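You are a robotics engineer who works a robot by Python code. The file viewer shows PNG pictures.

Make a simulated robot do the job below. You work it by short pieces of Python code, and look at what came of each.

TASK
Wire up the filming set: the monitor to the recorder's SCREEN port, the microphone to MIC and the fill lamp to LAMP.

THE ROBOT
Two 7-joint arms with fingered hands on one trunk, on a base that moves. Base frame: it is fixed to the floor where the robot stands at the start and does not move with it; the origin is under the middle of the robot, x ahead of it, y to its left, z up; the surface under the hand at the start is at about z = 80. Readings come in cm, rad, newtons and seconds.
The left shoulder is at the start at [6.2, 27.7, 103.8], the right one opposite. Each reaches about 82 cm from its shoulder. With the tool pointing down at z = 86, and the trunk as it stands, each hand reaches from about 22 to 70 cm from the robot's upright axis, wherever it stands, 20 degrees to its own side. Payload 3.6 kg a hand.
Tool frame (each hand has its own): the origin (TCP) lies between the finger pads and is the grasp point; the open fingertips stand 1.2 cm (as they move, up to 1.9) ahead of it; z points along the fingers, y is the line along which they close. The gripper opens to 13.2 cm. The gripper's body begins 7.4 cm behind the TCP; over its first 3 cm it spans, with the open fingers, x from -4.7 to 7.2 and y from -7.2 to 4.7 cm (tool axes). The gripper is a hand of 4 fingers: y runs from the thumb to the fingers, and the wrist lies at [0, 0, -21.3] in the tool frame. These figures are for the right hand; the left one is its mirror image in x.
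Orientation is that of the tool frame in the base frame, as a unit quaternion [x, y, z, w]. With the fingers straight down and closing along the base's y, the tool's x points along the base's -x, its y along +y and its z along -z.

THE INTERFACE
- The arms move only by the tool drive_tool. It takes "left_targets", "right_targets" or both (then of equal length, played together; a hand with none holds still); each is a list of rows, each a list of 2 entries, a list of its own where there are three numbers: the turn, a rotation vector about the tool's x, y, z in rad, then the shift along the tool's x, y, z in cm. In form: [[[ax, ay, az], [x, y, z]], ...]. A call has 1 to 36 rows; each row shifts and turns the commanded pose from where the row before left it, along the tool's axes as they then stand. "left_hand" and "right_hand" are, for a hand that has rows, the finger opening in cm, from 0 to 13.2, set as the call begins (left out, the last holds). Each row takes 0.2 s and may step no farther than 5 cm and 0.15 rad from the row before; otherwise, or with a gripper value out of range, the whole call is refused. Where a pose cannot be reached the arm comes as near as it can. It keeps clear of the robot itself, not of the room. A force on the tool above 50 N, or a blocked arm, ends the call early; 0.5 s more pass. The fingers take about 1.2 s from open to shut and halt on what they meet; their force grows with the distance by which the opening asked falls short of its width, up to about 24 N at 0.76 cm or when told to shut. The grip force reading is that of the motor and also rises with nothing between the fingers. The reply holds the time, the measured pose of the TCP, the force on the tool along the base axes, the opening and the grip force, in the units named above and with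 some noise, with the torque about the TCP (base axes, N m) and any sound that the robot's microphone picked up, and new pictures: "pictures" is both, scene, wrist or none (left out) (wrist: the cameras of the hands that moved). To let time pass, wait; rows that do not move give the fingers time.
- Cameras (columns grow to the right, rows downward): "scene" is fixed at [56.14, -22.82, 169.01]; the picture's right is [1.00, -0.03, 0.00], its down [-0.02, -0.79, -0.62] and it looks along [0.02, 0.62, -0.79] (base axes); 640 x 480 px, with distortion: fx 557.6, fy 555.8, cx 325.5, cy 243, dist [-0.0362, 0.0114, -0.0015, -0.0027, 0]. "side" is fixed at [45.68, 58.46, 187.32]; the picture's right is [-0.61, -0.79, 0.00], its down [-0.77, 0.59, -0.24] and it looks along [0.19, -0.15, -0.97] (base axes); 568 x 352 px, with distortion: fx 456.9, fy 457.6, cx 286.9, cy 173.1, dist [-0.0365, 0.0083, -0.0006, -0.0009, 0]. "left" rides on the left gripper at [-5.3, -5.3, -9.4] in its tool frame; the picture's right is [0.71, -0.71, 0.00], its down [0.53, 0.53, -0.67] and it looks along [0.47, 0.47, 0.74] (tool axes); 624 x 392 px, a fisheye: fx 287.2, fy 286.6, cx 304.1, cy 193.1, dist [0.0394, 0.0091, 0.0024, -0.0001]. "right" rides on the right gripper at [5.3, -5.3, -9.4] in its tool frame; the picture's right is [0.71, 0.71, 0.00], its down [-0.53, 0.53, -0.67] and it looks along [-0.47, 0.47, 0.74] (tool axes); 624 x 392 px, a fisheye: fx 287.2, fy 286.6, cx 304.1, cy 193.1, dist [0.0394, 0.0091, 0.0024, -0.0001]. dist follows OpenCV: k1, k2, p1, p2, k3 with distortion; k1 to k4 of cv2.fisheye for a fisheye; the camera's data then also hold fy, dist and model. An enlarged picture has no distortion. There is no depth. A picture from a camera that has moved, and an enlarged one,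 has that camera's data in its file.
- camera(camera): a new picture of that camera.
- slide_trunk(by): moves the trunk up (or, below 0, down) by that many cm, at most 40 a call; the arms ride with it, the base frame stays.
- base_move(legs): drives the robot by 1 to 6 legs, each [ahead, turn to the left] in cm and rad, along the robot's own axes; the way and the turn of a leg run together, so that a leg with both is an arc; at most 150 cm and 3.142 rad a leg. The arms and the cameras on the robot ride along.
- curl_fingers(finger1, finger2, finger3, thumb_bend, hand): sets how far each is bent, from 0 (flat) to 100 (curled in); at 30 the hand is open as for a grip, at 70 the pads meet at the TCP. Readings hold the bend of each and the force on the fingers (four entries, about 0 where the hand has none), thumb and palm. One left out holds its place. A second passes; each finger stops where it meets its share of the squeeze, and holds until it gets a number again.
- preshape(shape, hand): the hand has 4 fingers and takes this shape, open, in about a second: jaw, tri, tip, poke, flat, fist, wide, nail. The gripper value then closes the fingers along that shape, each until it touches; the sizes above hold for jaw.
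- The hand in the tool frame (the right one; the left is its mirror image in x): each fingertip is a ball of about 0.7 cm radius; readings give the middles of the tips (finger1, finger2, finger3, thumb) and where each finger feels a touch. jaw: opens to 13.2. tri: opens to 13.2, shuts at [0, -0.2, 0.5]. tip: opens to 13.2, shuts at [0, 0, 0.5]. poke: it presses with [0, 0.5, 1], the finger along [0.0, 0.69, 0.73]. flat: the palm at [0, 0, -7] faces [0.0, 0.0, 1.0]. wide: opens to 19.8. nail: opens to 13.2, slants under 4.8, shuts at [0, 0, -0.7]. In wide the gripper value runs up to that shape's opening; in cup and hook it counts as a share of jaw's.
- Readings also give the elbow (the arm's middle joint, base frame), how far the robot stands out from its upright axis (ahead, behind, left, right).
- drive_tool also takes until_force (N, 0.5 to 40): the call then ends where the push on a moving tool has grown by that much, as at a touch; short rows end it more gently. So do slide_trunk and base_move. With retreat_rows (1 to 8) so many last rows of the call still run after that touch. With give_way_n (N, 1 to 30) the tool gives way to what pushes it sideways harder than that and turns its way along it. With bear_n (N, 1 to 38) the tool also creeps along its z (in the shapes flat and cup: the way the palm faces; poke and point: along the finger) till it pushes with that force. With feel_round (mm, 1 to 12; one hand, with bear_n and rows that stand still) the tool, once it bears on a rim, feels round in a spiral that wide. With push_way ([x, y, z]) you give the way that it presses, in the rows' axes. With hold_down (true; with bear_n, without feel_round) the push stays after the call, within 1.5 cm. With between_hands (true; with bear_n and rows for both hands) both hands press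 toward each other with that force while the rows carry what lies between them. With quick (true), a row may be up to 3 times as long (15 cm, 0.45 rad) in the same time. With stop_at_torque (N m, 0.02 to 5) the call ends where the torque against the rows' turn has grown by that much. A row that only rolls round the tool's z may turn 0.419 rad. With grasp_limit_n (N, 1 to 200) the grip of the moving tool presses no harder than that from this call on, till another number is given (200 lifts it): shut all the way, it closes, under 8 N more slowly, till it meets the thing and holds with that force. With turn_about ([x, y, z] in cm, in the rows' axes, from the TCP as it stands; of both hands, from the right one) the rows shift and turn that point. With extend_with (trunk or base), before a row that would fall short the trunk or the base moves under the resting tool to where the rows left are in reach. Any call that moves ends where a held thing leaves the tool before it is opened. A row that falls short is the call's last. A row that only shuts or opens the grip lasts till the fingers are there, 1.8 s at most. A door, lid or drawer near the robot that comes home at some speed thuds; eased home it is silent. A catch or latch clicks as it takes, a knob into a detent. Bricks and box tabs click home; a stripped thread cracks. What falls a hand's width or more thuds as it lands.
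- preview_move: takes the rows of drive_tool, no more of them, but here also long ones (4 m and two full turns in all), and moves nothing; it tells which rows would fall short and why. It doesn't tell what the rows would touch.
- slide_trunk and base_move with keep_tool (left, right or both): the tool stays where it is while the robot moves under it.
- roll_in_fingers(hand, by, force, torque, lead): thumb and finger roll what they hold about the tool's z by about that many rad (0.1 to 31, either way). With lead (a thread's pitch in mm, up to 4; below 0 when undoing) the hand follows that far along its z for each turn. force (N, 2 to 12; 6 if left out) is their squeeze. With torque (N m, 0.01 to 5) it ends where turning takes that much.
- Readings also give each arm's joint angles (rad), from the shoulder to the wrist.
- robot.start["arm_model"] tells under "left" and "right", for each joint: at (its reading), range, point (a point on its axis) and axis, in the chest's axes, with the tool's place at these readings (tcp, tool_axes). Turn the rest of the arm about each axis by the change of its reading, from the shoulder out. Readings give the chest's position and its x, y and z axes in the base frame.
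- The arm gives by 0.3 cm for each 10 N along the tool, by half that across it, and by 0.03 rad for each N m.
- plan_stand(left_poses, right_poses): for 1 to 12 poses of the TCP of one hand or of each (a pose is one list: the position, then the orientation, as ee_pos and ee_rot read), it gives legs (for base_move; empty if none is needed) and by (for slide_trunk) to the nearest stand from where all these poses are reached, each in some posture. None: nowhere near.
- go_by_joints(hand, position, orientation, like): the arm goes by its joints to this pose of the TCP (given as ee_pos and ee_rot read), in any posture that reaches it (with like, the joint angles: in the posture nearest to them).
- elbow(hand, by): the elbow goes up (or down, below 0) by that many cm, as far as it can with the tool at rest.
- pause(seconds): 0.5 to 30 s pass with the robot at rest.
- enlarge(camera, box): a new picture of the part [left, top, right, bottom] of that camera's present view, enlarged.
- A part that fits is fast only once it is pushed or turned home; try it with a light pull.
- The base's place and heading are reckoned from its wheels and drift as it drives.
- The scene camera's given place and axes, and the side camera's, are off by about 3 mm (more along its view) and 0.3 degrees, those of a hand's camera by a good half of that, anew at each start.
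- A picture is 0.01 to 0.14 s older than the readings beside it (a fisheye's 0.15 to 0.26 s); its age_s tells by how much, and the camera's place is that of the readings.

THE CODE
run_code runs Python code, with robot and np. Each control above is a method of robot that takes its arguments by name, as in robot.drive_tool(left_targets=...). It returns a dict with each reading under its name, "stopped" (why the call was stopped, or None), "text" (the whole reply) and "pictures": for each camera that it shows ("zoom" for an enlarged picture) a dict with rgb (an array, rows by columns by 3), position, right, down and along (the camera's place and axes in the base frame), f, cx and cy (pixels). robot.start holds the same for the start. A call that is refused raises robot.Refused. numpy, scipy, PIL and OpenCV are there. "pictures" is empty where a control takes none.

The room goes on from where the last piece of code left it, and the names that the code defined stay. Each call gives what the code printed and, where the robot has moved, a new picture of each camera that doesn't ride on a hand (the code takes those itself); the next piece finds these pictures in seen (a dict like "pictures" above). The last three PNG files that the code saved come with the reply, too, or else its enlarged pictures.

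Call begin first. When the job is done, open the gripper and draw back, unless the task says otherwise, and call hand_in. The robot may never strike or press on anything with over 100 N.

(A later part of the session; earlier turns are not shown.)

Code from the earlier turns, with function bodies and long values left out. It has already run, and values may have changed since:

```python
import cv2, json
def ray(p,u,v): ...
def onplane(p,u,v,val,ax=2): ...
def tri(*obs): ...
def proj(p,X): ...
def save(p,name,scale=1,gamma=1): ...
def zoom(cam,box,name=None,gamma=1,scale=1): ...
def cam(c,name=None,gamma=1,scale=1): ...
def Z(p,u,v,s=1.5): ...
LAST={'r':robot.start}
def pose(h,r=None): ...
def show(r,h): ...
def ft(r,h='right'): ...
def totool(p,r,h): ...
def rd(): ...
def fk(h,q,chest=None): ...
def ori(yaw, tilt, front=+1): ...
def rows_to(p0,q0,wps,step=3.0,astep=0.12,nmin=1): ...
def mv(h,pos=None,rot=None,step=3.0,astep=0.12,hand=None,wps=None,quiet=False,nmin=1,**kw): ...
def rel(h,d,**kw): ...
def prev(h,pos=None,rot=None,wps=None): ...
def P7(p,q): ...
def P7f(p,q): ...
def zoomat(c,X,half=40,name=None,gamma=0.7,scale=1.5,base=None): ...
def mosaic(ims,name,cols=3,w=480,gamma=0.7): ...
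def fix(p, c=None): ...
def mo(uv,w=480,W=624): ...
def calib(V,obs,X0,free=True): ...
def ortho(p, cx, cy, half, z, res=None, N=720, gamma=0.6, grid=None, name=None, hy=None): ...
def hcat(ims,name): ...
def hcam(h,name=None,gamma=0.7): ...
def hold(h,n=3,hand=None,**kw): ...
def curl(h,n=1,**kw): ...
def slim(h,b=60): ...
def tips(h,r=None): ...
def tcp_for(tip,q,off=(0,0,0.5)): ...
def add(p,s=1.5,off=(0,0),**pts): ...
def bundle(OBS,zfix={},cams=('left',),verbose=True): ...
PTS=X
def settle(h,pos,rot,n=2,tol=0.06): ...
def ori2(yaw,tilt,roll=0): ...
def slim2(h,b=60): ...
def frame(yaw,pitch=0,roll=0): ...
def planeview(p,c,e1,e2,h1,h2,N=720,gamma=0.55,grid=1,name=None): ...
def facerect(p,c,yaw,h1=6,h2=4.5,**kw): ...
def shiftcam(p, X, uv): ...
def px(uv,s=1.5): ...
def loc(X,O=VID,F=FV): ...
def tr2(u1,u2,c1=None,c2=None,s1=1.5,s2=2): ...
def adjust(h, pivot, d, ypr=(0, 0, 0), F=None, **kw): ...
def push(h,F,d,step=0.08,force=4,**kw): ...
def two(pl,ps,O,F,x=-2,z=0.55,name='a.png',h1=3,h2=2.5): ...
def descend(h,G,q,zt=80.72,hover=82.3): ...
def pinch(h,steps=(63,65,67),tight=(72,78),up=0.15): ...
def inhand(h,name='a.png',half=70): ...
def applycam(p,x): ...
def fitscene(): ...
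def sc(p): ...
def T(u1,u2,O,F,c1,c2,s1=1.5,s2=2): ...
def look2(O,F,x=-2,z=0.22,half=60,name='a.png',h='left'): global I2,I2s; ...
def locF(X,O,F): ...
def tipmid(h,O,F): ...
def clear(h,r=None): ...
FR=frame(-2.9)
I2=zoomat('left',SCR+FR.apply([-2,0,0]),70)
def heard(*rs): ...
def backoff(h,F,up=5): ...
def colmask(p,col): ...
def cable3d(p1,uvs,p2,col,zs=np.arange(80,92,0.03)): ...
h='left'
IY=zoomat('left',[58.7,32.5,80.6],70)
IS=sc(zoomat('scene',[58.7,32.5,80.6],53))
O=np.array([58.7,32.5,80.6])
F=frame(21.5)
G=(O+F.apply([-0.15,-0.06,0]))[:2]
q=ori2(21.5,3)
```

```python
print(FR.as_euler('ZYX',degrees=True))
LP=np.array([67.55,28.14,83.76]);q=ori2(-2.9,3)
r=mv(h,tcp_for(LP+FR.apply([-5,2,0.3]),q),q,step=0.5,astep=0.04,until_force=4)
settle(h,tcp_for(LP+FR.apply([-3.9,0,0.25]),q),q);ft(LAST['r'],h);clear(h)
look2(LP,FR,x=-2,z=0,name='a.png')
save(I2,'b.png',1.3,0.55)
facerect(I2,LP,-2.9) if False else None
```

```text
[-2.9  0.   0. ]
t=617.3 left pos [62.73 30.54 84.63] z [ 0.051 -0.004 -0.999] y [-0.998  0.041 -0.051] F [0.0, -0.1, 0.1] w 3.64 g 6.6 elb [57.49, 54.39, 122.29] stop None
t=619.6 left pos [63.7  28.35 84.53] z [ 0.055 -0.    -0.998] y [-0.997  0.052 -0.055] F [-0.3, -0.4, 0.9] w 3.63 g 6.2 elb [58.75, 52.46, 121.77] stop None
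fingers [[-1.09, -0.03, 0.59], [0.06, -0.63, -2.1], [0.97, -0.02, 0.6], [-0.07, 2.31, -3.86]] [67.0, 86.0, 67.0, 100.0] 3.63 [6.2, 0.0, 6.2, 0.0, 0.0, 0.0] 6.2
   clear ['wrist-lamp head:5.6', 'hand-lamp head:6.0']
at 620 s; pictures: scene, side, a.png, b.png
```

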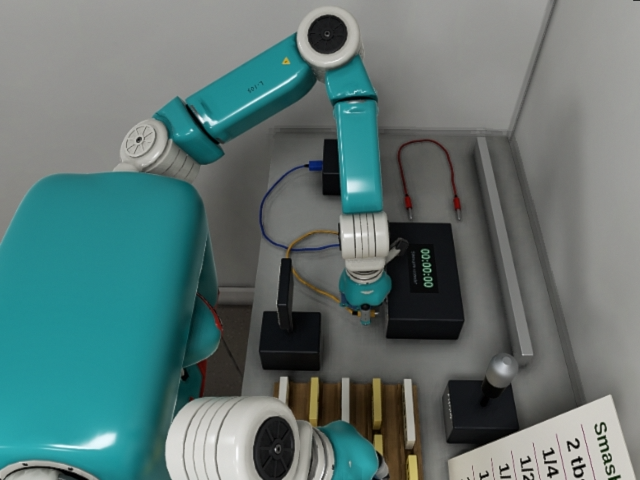

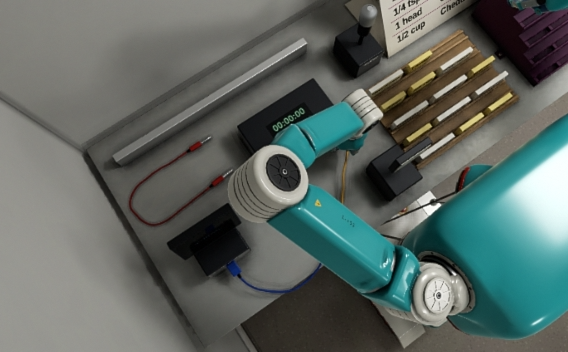

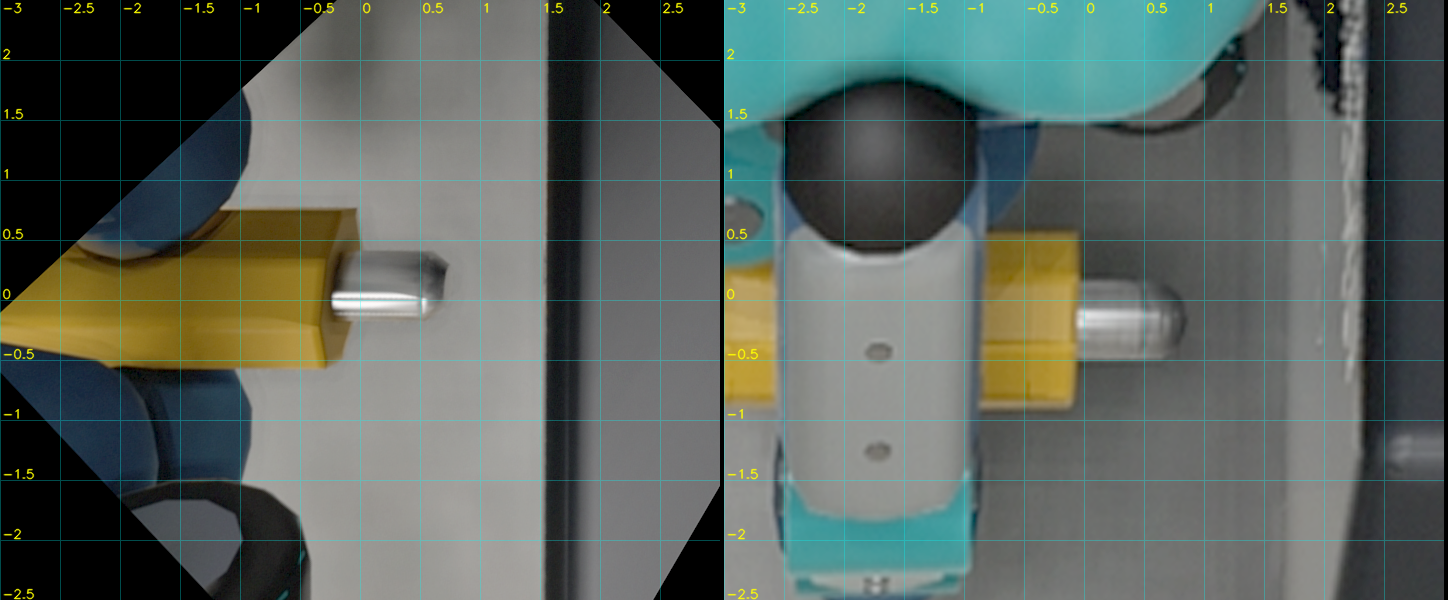

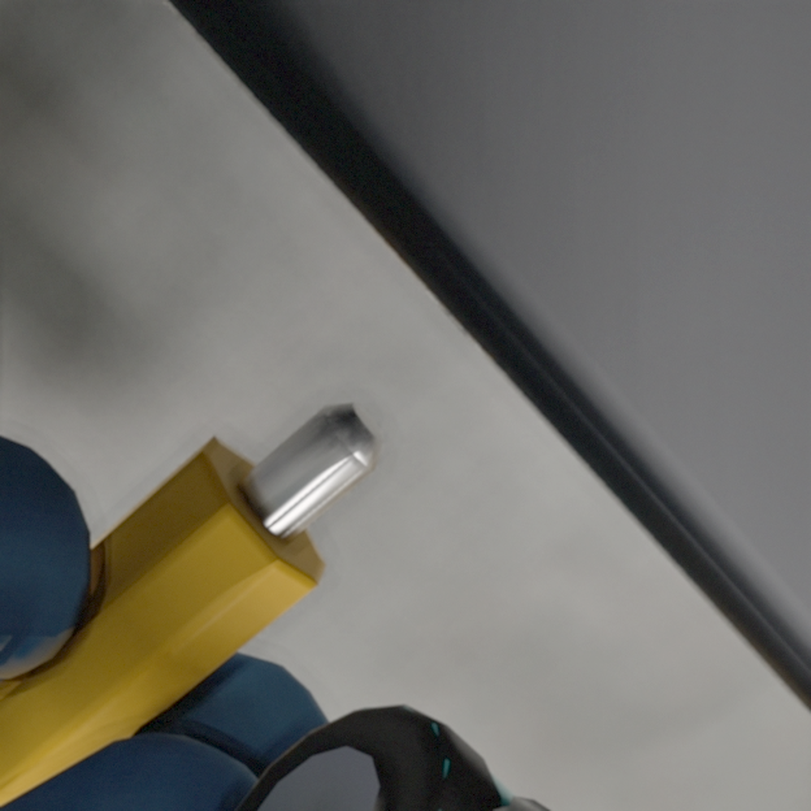

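```python
PP=[]
for d in ([-7,0.5,0.25],[-7,-1.0,1.8],[-8,5,0.25]):
    if d[1]>3: mv(h,tcp_for(LP+FR.apply([-6.5,3,0.5]),q),q,step=0.6,quiet=True)
    settle(h,tcp_for(LP+FR.apply(d),q),q);clear(h)
    PP.append(zoomat('left',LP,45))
hcat([facerect(p,LP,-2.9,h1=1.5,h2=1.5,N=480,grid=0.25) for p in PP],'a.png')
hcat([cv2.resize((255*(p['rgb']/255.)**0.5).astype(np.uint8),(480,480)) for p in PP],'b.png')
```

```text
t=622.2 left pos [60.48 28.92 84.33] z [ 0.055 -0.    -0.998] y [-0.997  0.052 -0.055] F [-0.3, -0.6, 0.0] w 3.63 g 6.4 elb [58.03, 52.81, 122.34] stop None
   clear ['fore-lamp head:4.4', 'wrist-lamp head:2.8', 'hand-lamp head:2.9']
t=624.4 left pos [60.35 27.47 86.16] z [ 0.045 -0.001 -0.999] y [-0.998  0.042 -0.045] F [-0.9, 0.5, -0.5] w 3.65 g 6.5 elb [57.83, 51.5, 123.32] stop None
   clear ['fore-lamp head:5.3', 'wrist-lamp head:3.7', 'hand-lamp head:3.0']
t=628.7 left pos [59.82 33.54 84.64] z [ 0.054 -0.001 -0.999] y [-0.997  0.052 -0.054] F [0.0, 0.9, 0.3] w 3.66 g 6.3 elb [56.13, 57.32, 122.4] stop None
   clear ['fore-lamp head:5.5', 'wrist-lamp head:3.9', 'hand-lamp head:4.2']
at 629 s; pictures: scene, side, a.png, b.png
```

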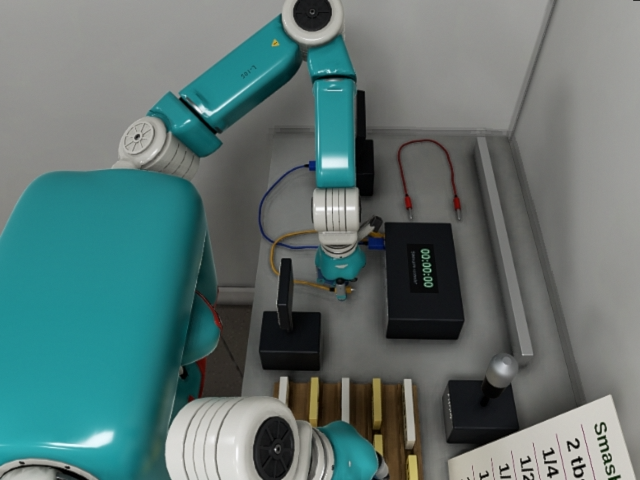

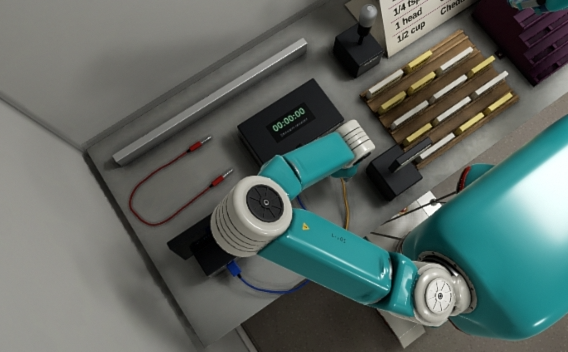

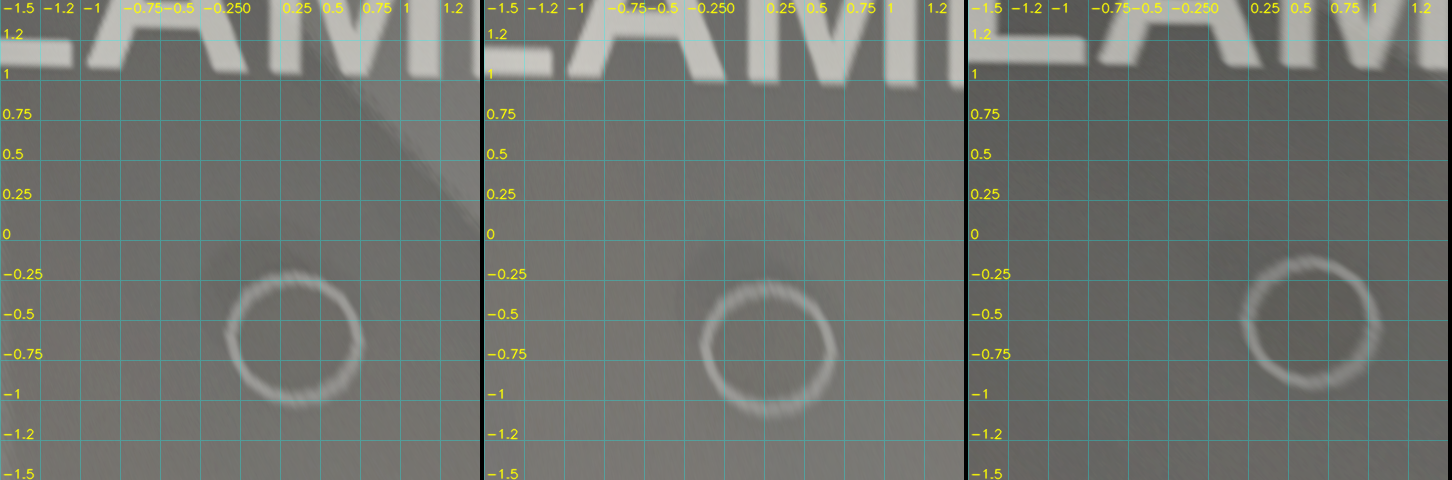

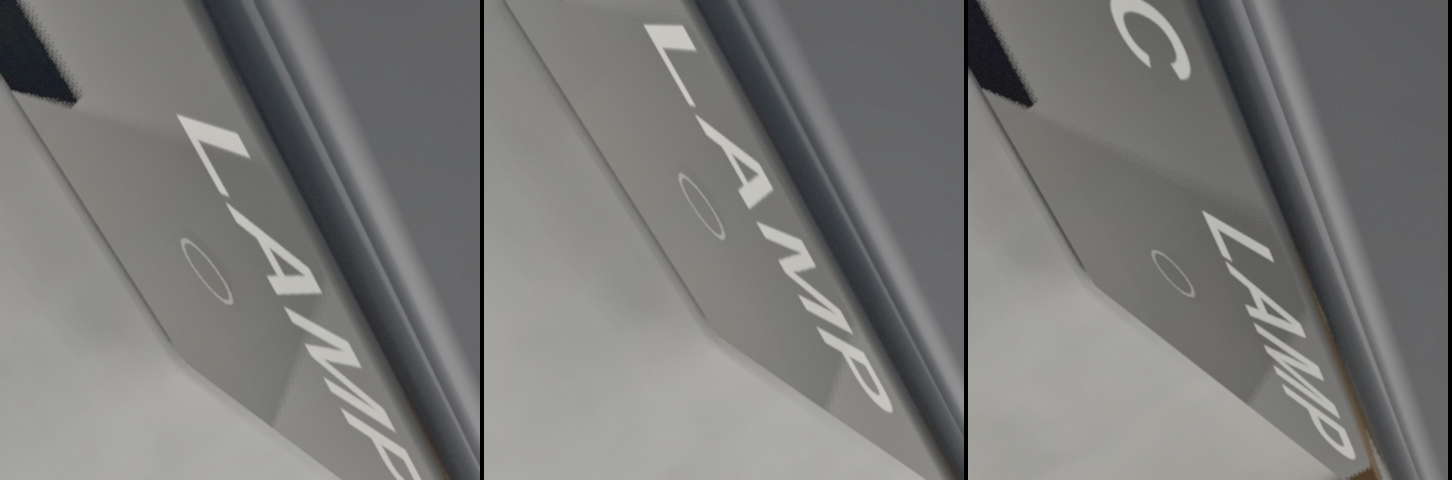

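```python
def triface(ps,sts,O,F):
    obs=[]
    for p,(s,t) in zip(ps,sts):
        X=O+F.apply([0,-s,t]);pf=fix(p);u,v=proj(pf,X)[0];obs.append((pf,u,v))
    X,res=tri(*obs);print('local',F.inv().apply(X-O),res,X);return X
X=triface(PP,[(0.345,-0.62),(0.28,-0.68),(0.64,-0.51)],LP,FR)
for p in PP: print(FR.inv().apply(fix(p)['position']-LP))
print(PTS)
```

```text
local [-0.169  0.033  0.149] [0.04, 0.03, 0.03] [67.383 28.182 83.909]
[-2.263  5.565 10.296]
[-2.292  4.16  11.917]
[-3.246 10.141 10.376]
{'dA': array([77.117, 40.997, 86.707]), 'dB': array([76.649, 30.019, 86.72 ]), 'dC': array([71.686, 30.24 , 86.708]), 'dD': array([72.148, 41.194, 86.716]), 'lamp': array([67.513, 28.135, 83.763]), 'mic': array([67.779, 33.332, 83.663]), 'ph': array([67.966, 38.512, 83.718]), 'sBL': array([68.2  , 44.529, 83.404]), 'sBR': array([68.071, 42.855, 83.441]), 'sTL': array([68.283, 44.529, 84.04 ]), 'sTR': array([68.152, 42.848, 84.084]), 'vBL': array([57.29 , 66.904, 83.267]), 'vBR': array([57.221, 65.247, 83.227]), 'vEb': array([57.275, 65.854, 85.047]), 'vEt': array([57.29 , 65.858, 85.982]), 'vTL': array([57.321, 66.917, 83.925]), 'vTR': array([57.208, 65.239, 83.962]), 'vV': array([57.415, 68.229, 86.003])}
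at 629 s; pictures: none, as the robot has not moved
```

```python
LP=LP+FR.apply([-0.14,0,0.04]);print(LP)
r=mv(h,tcp_for(LP+FR.apply([-5,0,0.5]),q),q,step=0.6,quiet=True)
settle(h,tcp_for(LP+FR.apply([-3.2,0.0,0.5]),q),q);print(tipmid(h,LP,FR))
look2(LP,FR,x=-2,z=0,name='a.png')
```

```text
[67.41  28.147 83.8  ]
t=633.2 left pos [64.18 28.38 84.83] z [ 0.054 -0.007 -0.999] y [-0.998  0.044 -0.054] F [0.3, -0.3, -0.2] w 3.64 g 6.2 elb [58.75, 52.32, 122.11] stop None
[-3.181  0.127  0.437]
at 633 s; pictures: scene, side, a.png
```

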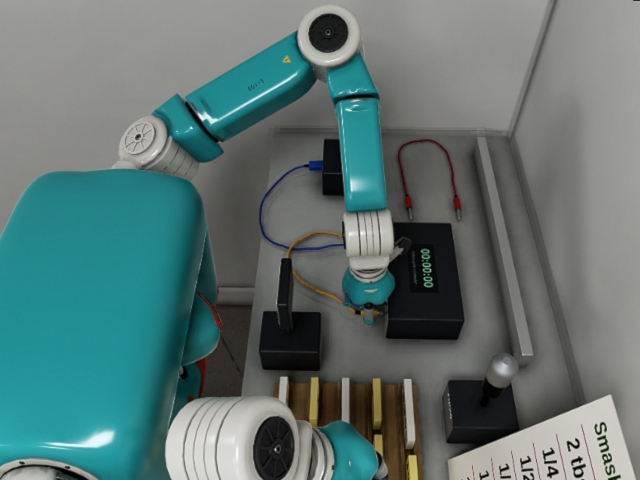

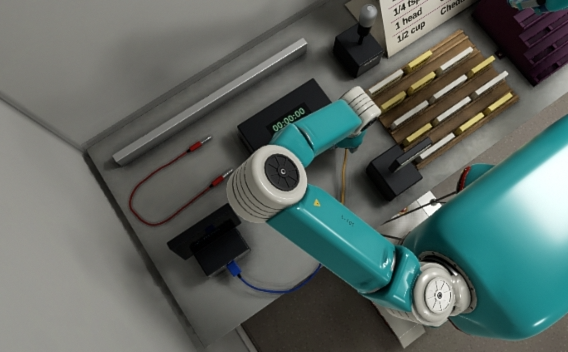

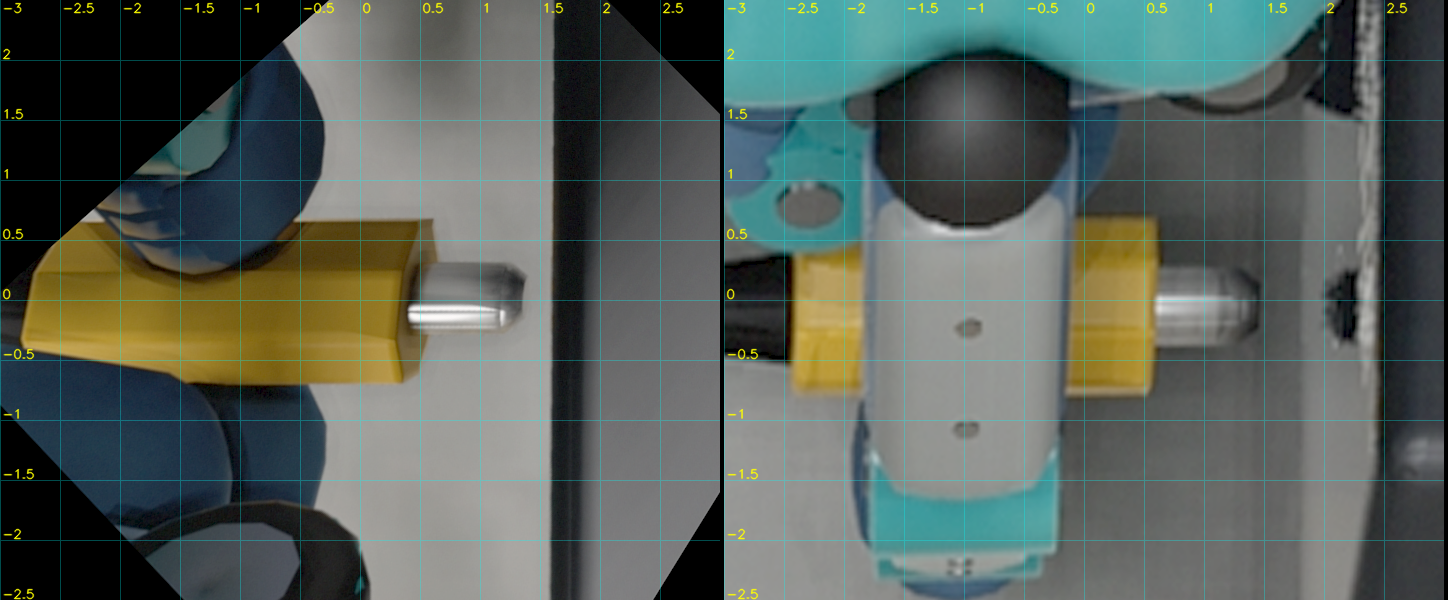

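```python
r=push(h,FR,[1.1,0,0],step=0.08,force=3.5);print(tipmid(h,LP,FR))
look2(LP,FR,x=-2,z=0,name='a.png')
```

```text
t=636.6 left pos [65.04 28.26 84.76] z [ 0.054 -0.007 -0.999] y [-0.998  0.042 -0.054] F [-1.3, 1.0, 0.3] w 3.64 g 6.3 elb [58.78, 52.31, 121.59] stop stopped in row 14 (left hand): the force on the tool changed by as much as was asked; the commanded pose now lies on the row's line, as far along as the tool got
moved [ 0.865 -0.076 -0.07 ] Fstop [-1.349  0.933  0.3  ] F [-1.207  0.299 -0.38 ] fing [6.5, 0.0, 5.9, 0.0, 0.0, 0.1] stopped in row 14 (left hand): the force on the tool changed []
[-2.316  0.051  0.367]
at 637 s; pictures: scene, side, a.png
```

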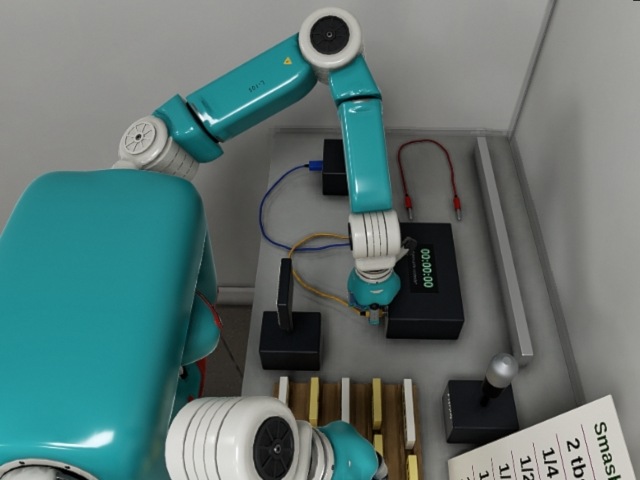

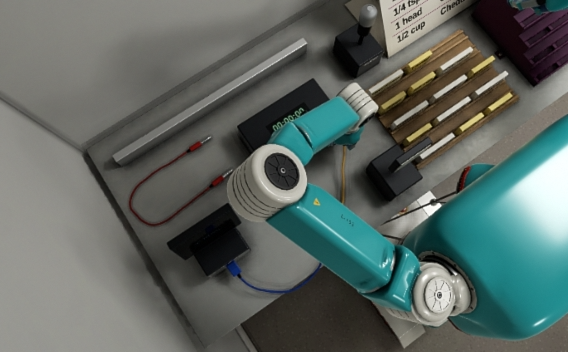

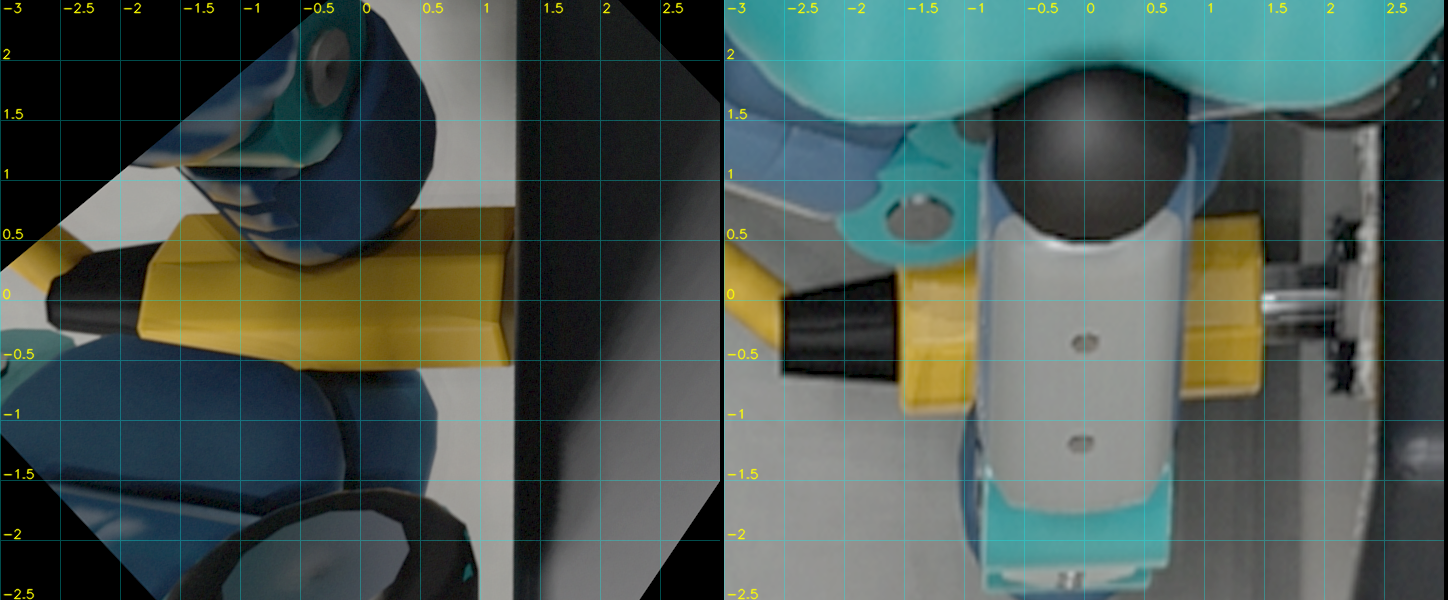

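```python
r=push(h,FR,[0.45,0.08,0.12],step=0.06,force=8);print(tipmid(h,LP,FR))
look2(LP,FR,x=-2,z=0,name='a.png')
```

```text
moved [ 0.321 -0.004  0.16 ] Fstop [-5.638  0.616 -0.5  ] F [-5.503 -0.269  0.26 ] fing [6.6, 0.0, 6.1, 0.0, 0.1, 0.0]  []
[-1.999  0.045  0.526]
at 639 s; pictures: scene, side, a.png
```

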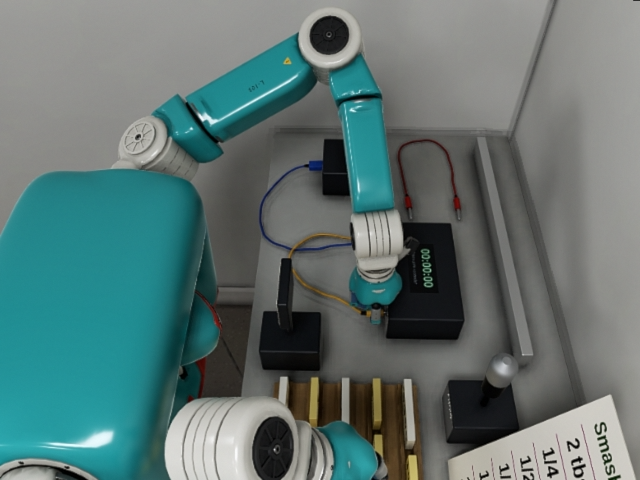

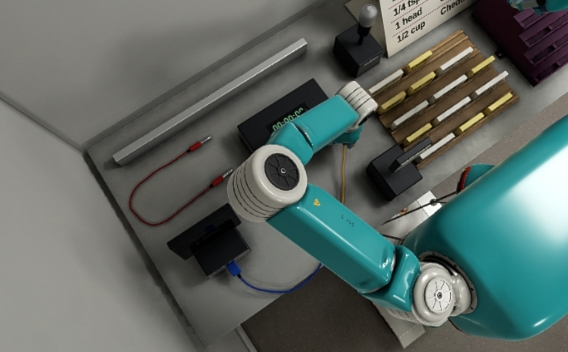

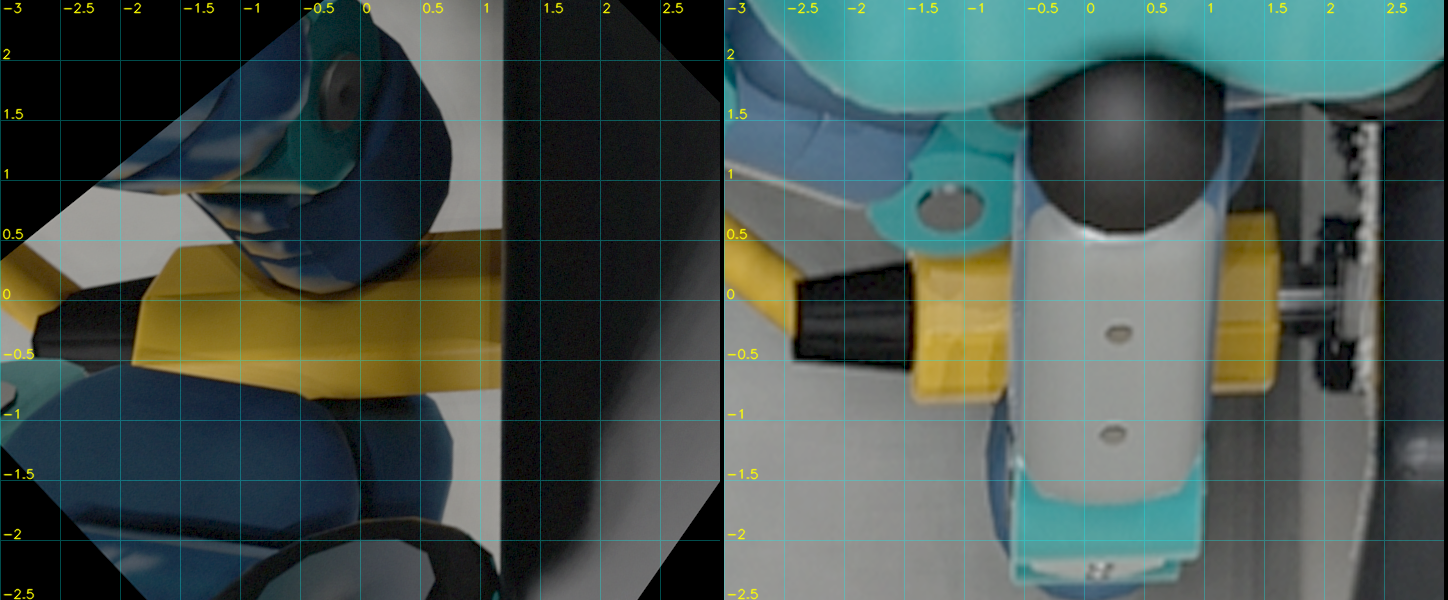

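```python
r=push(h,FR,[0.25,0.10,-0.02],step=0.05,force=8);print(tipmid(h,LP,FR))
Ia=sc(zoomat('scene',LP+FR.apply([-1,-1,0]),53))
r=push(h,FR,[-0.15,0,0],step=0.05,force=30);print(tipmid(h,LP,FR))
Ib=sc(zoomat('scene',LP+FR.apply([-1,-1,0]),53))
two(Ia,Ib,LP,FR,x=-2,z=0,name='a.png')
```

```text
moved [ 0.237  0.072 -0.08 ] Fstop [-5.293 -0.268  0.6  ] F [-4.323  0.141  0.24 ] fing [5.6, 0.0, 5.6, 0.0, 0.1, 0.1]  []
[-1.781  0.016  0.441]
moved [0.136 0.077 0.17 ] Fstop [-2.592 -0.231  1.6  ] F [-2.154  0.021  2.02 ] fing [5.5, 0.1, 5.7, 0.0, 0.1, 0.0]  []
[-1.686  0.175  0.639]
at 643 s; pictures: scene, side, a.png
```

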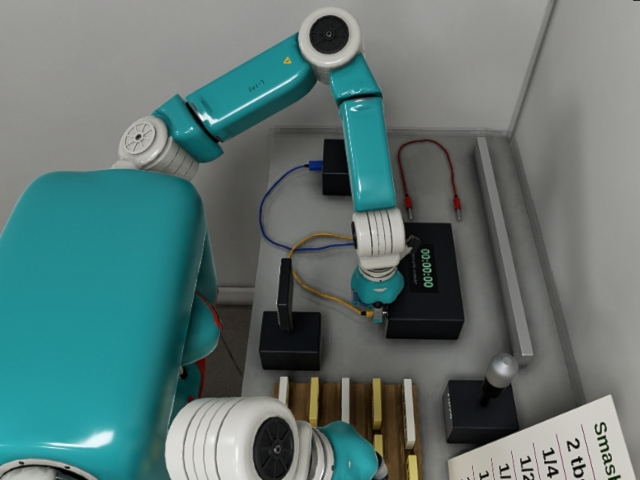

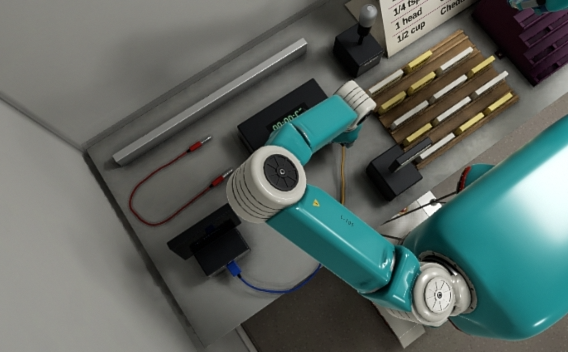

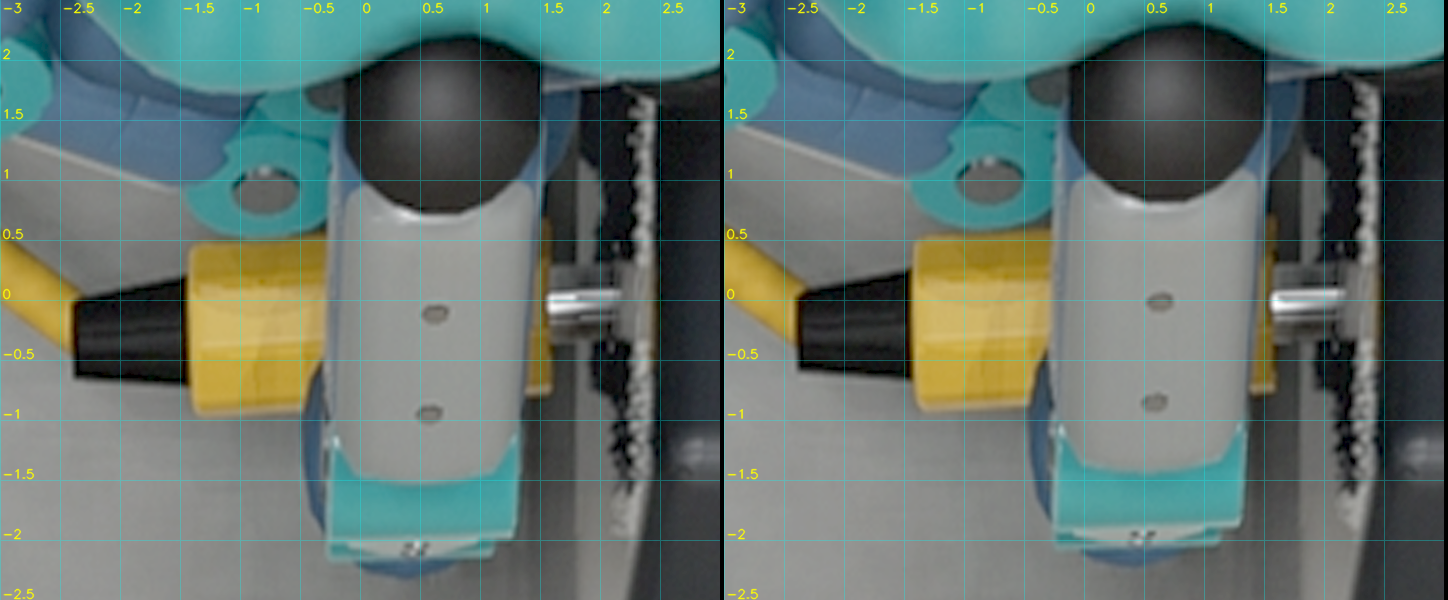

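```python
r=curl(h,1,finger1=66,finger3=66);ft(r,h);rd();show(LAST['r'],h)
Ia=sc(zoomat('scene',LP+FR.apply([-1,-1,0]),53))
r=curl(h,1,finger1=64,finger3=64);ft(r,h);rd();show(LAST['r'],h)
Ib=sc(zoomat('scene',LP+FR.apply([-1,-1,0]),53))
two(Ia,Ib,LP,FR,x=-2,z=0,name='a.png');print(tipmid(h,LP,FR))
look2(LP,FR,x=-2,z=0,name='b.png',half=75)
```

```text
fingers [[-1.29, -0.06, 0.57], [0.02, -0.64, -2.11], [1.27, -0.01, 0.51], [0.02, 2.29, -3.85]] [66.0, 86.0, 66.0, 100.0] 3.61 [0.1, 0.0, 0.0, 0.0, 0.1, 0.0] 0.1
t=644.7 left pos [65.73 28.51 84.85] z [ 0.051 -0.01  -0.999] y [-0.998  0.044 -0.051] F [0.3, 0.0, 0.3] w 3.6 g 0.0 elb [58.79, 52.28, 121.35] stop None
fingers [[-1.59, -0.02, 0.51], [0.02, -0.64, -2.11], [1.74, -0.02, 0.63], [0.02, 2.29, -3.85]] [64.0, 86.0, 64.0, 100.0] 3.72 [0.0, 0.0, 0.1, 0.0, 0.0, 0.0] 0.0
t=646.4 left pos [65.73 28.51 84.85] z [ 0.051 -0.01  -0.999] y [-0.998  0.044 -0.051] F [0.3, 0.3, 0.0] w 3.72 g 0.0 elb [58.79, 52.28, 121.35] stop None
[-1.647  0.199  0.482]
at 646 s; pictures: scene, side, a.png, b.png
```

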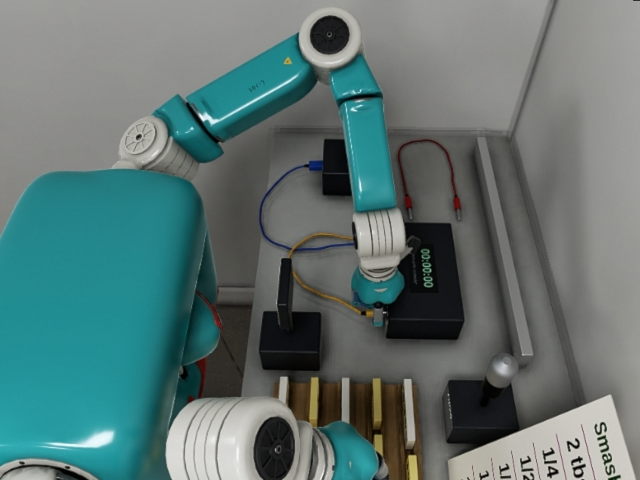

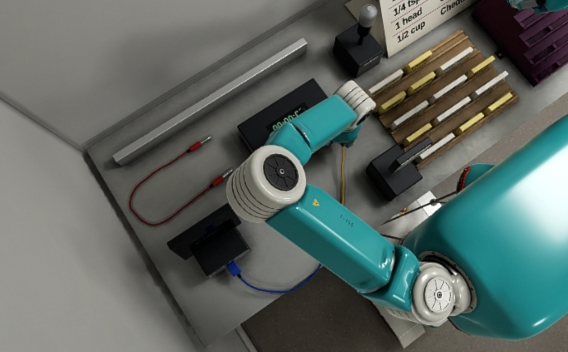

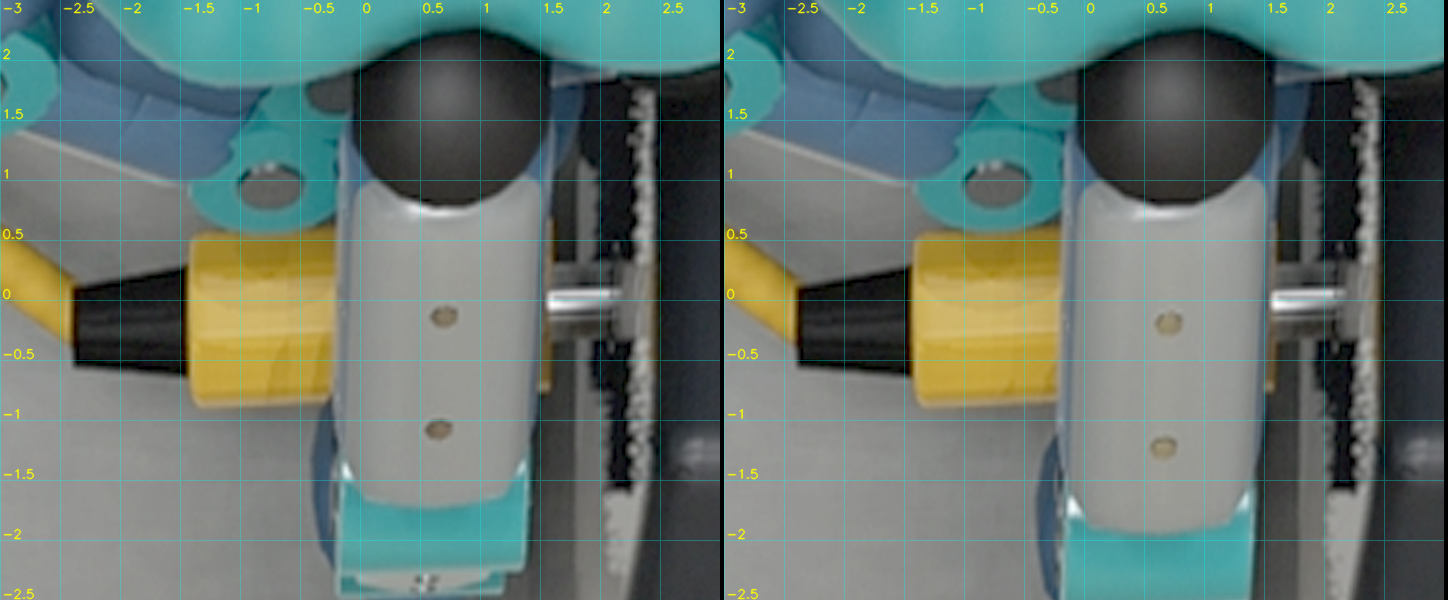

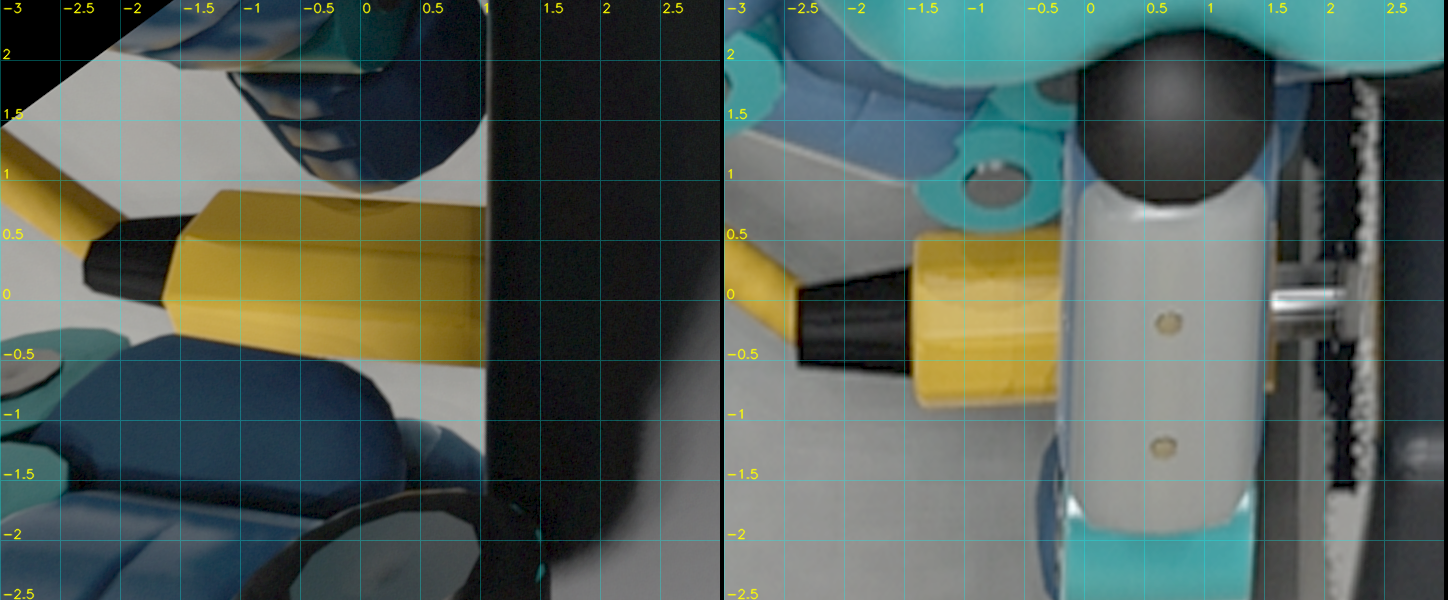

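```python
r=curl(h,1,finger1=63,finger3=63)
r=mv(h,tcp_for(LP+FR.apply([-4.2,0.1,0.4]),q),q,step=0.25,until_force=2,quiet=True)
settle(h,tcp_for(LP+FR.apply([-4.2,0.1,-0.35]),q),q);print(tipmid(h,LP,FR))
look2(LP,FR,x=-3,z=0,name='a.png',half=75)
```

```text
t=652.6 left pos [63.09 28.46 83.95] z [ 0.058  0.    -0.998] y [-0.997  0.044 -0.058] F [-0.2, 1.0, 0.3] w 3.81 g 0.0 elb [58.76, 52.28, 121.34] stop None
[-4.3    0.076 -0.369]
at 653 s; pictures: scene, side, a.png
```

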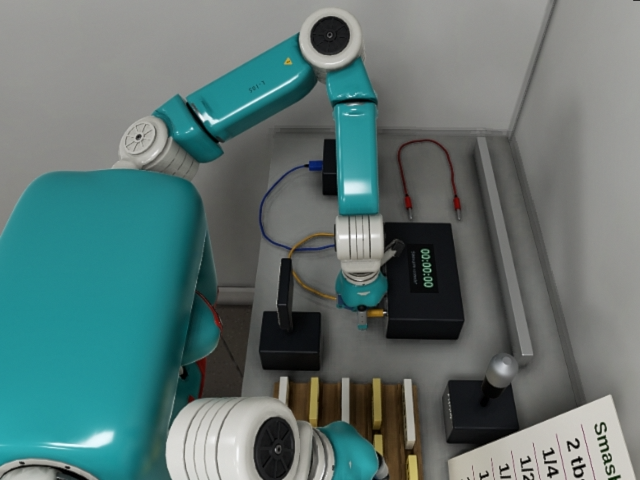

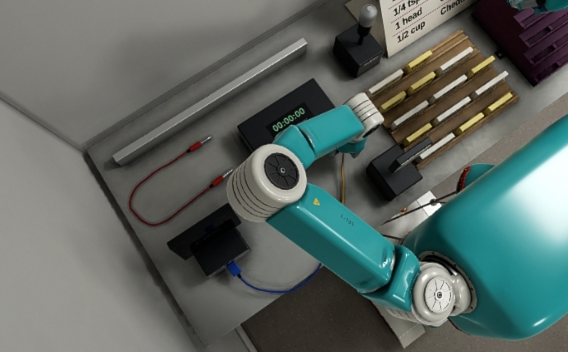

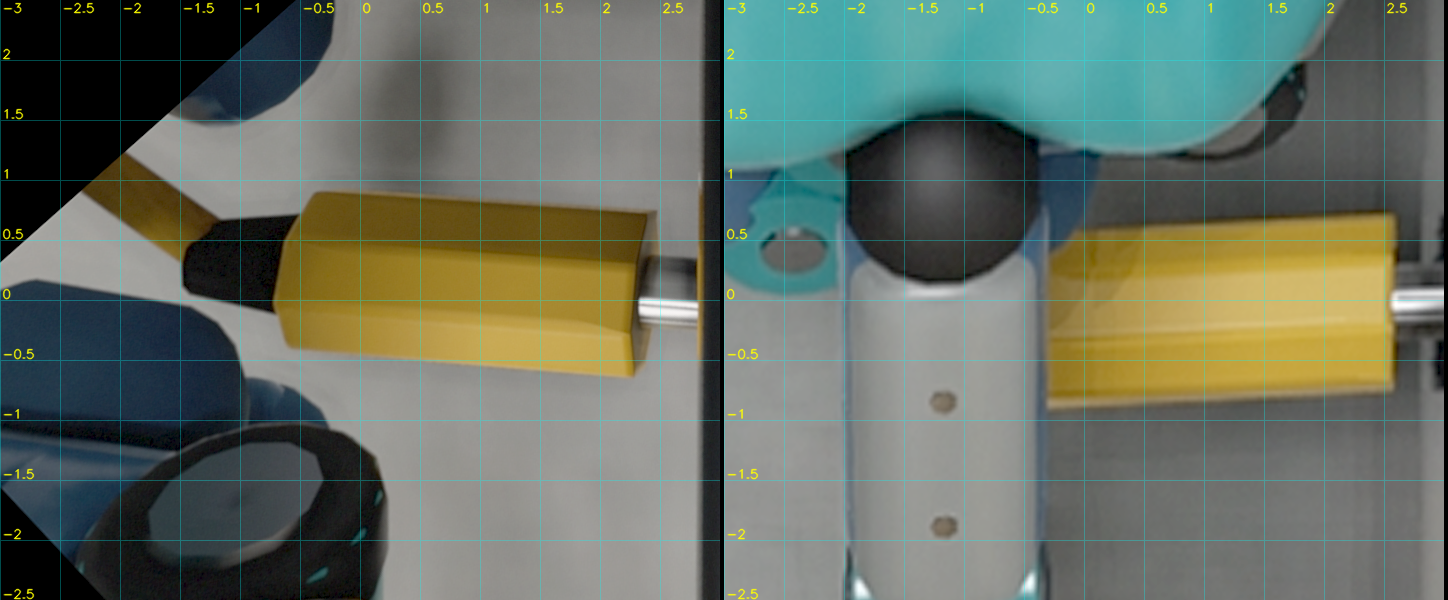

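```python
for b in (66,68,70,72):
    r=curl(h,1,finger1=b,finger3=b);print(b,r[h+'_fingertips'][0],r[h+'_fingertips'][2],r[h+'_finger forces'],r[h+'_contact_force'])
rd();print(tipmid(h,LP,FR),FR.inv().apply(LAST['r'][h+'_mean force']))
look2(LP,FR,x=-3,z=0,name='a.png',half=75)
```

```text
66 [-1.3, 0.08, 0.5] [1.41, 0.0, 0.63] [0.0, 0.1, 0.0, 0.0, 0.0, 0.1] [-0.2, 0.0, 0.0]
68 [-1.03, 0.02, 0.56] [0.88, -0.03, 0.54] [0.0, 0.1, 0.0, 0.0, 0.0, 0.1] [0.4, 0.2, 0.4]
70 [-0.82, -0.02, 0.61] [0.7, -0.04, 0.51] [4.7, 0.0, 4.6, 0.0, 0.0, 0.1] [-1.1, -0.3, -0.4]
72 [-0.78, 0.04, 0.48] [0.81, 0.03, 0.48] [5.5, 0.0, 4.9, 0.0, 0.0, 0.0] [-1.9, 0.9, -0.5]
[-4.348  0.079 -0.321] [-1.969  0.321 -0.21 ]
at 657 s; pictures: scene, side, a.png
```

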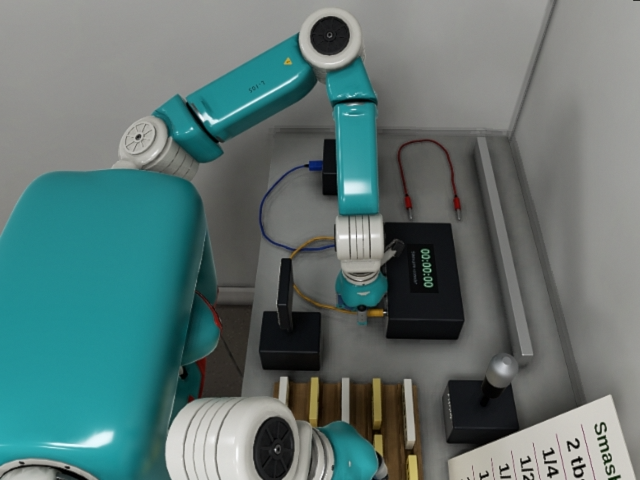

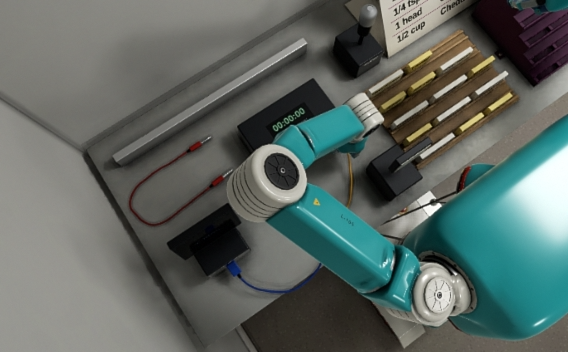

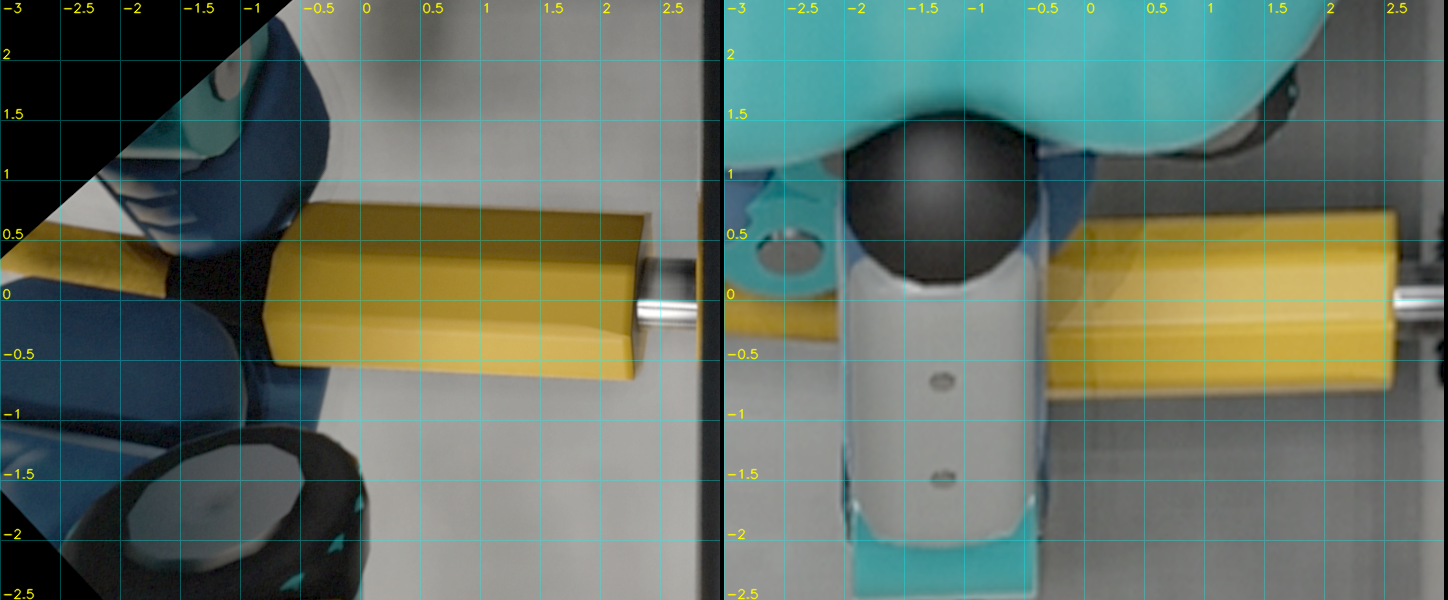

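```python
r=curl(h,1,finger1=75,finger3=75)
r=push(h,FR,[1.0,-0.03,0.15],step=0.08,force=9);print(tipmid(h,LP,FR),heard(r,LAST['r']));ft(LAST['r'],h)
look2(LP,FR,x=-2,z=0,name='a.png',half=75)
```

```text
t=661.2 left pos [63.47 28.47 83.97] z [ 0.055  0.    -0.998] y [-0.998  0.042 -0.055] F [-2.4, -0.4, -1.9] w 3.25 g 0.1 elb [58.79, 52.41, 121.62] stop stopped in row 13 (left hand): the force on the tool changed by as much as was asked; the commanded pose now lies on the row's line, as far along as the tool got
moved [0.399 0.03  0.01 ] Fstop [-2.377 -0.521 -1.9  ] F [-2.996 -0.542 -1.51 ] fing [0.0, 0.0, 0.1, 0.0, 0.0, 0.1] stopped in row 13 (left hand): the force on the tool changed []
[-3.951  0.194 -0.041] []
fingers [[-0.4, 0.05, 0.3], [0.0, -0.62, -2.12], [0.26, -0.01, 0.14], [-0.11, 2.44, -3.85]] [72.0, 86.0, 73.0, 100.0] 3.24 [0.0, 0.0, 0.1, 0.0, 0.0, 0.1] 0.1
at 662 s; pictures: scene, side, a.png
```

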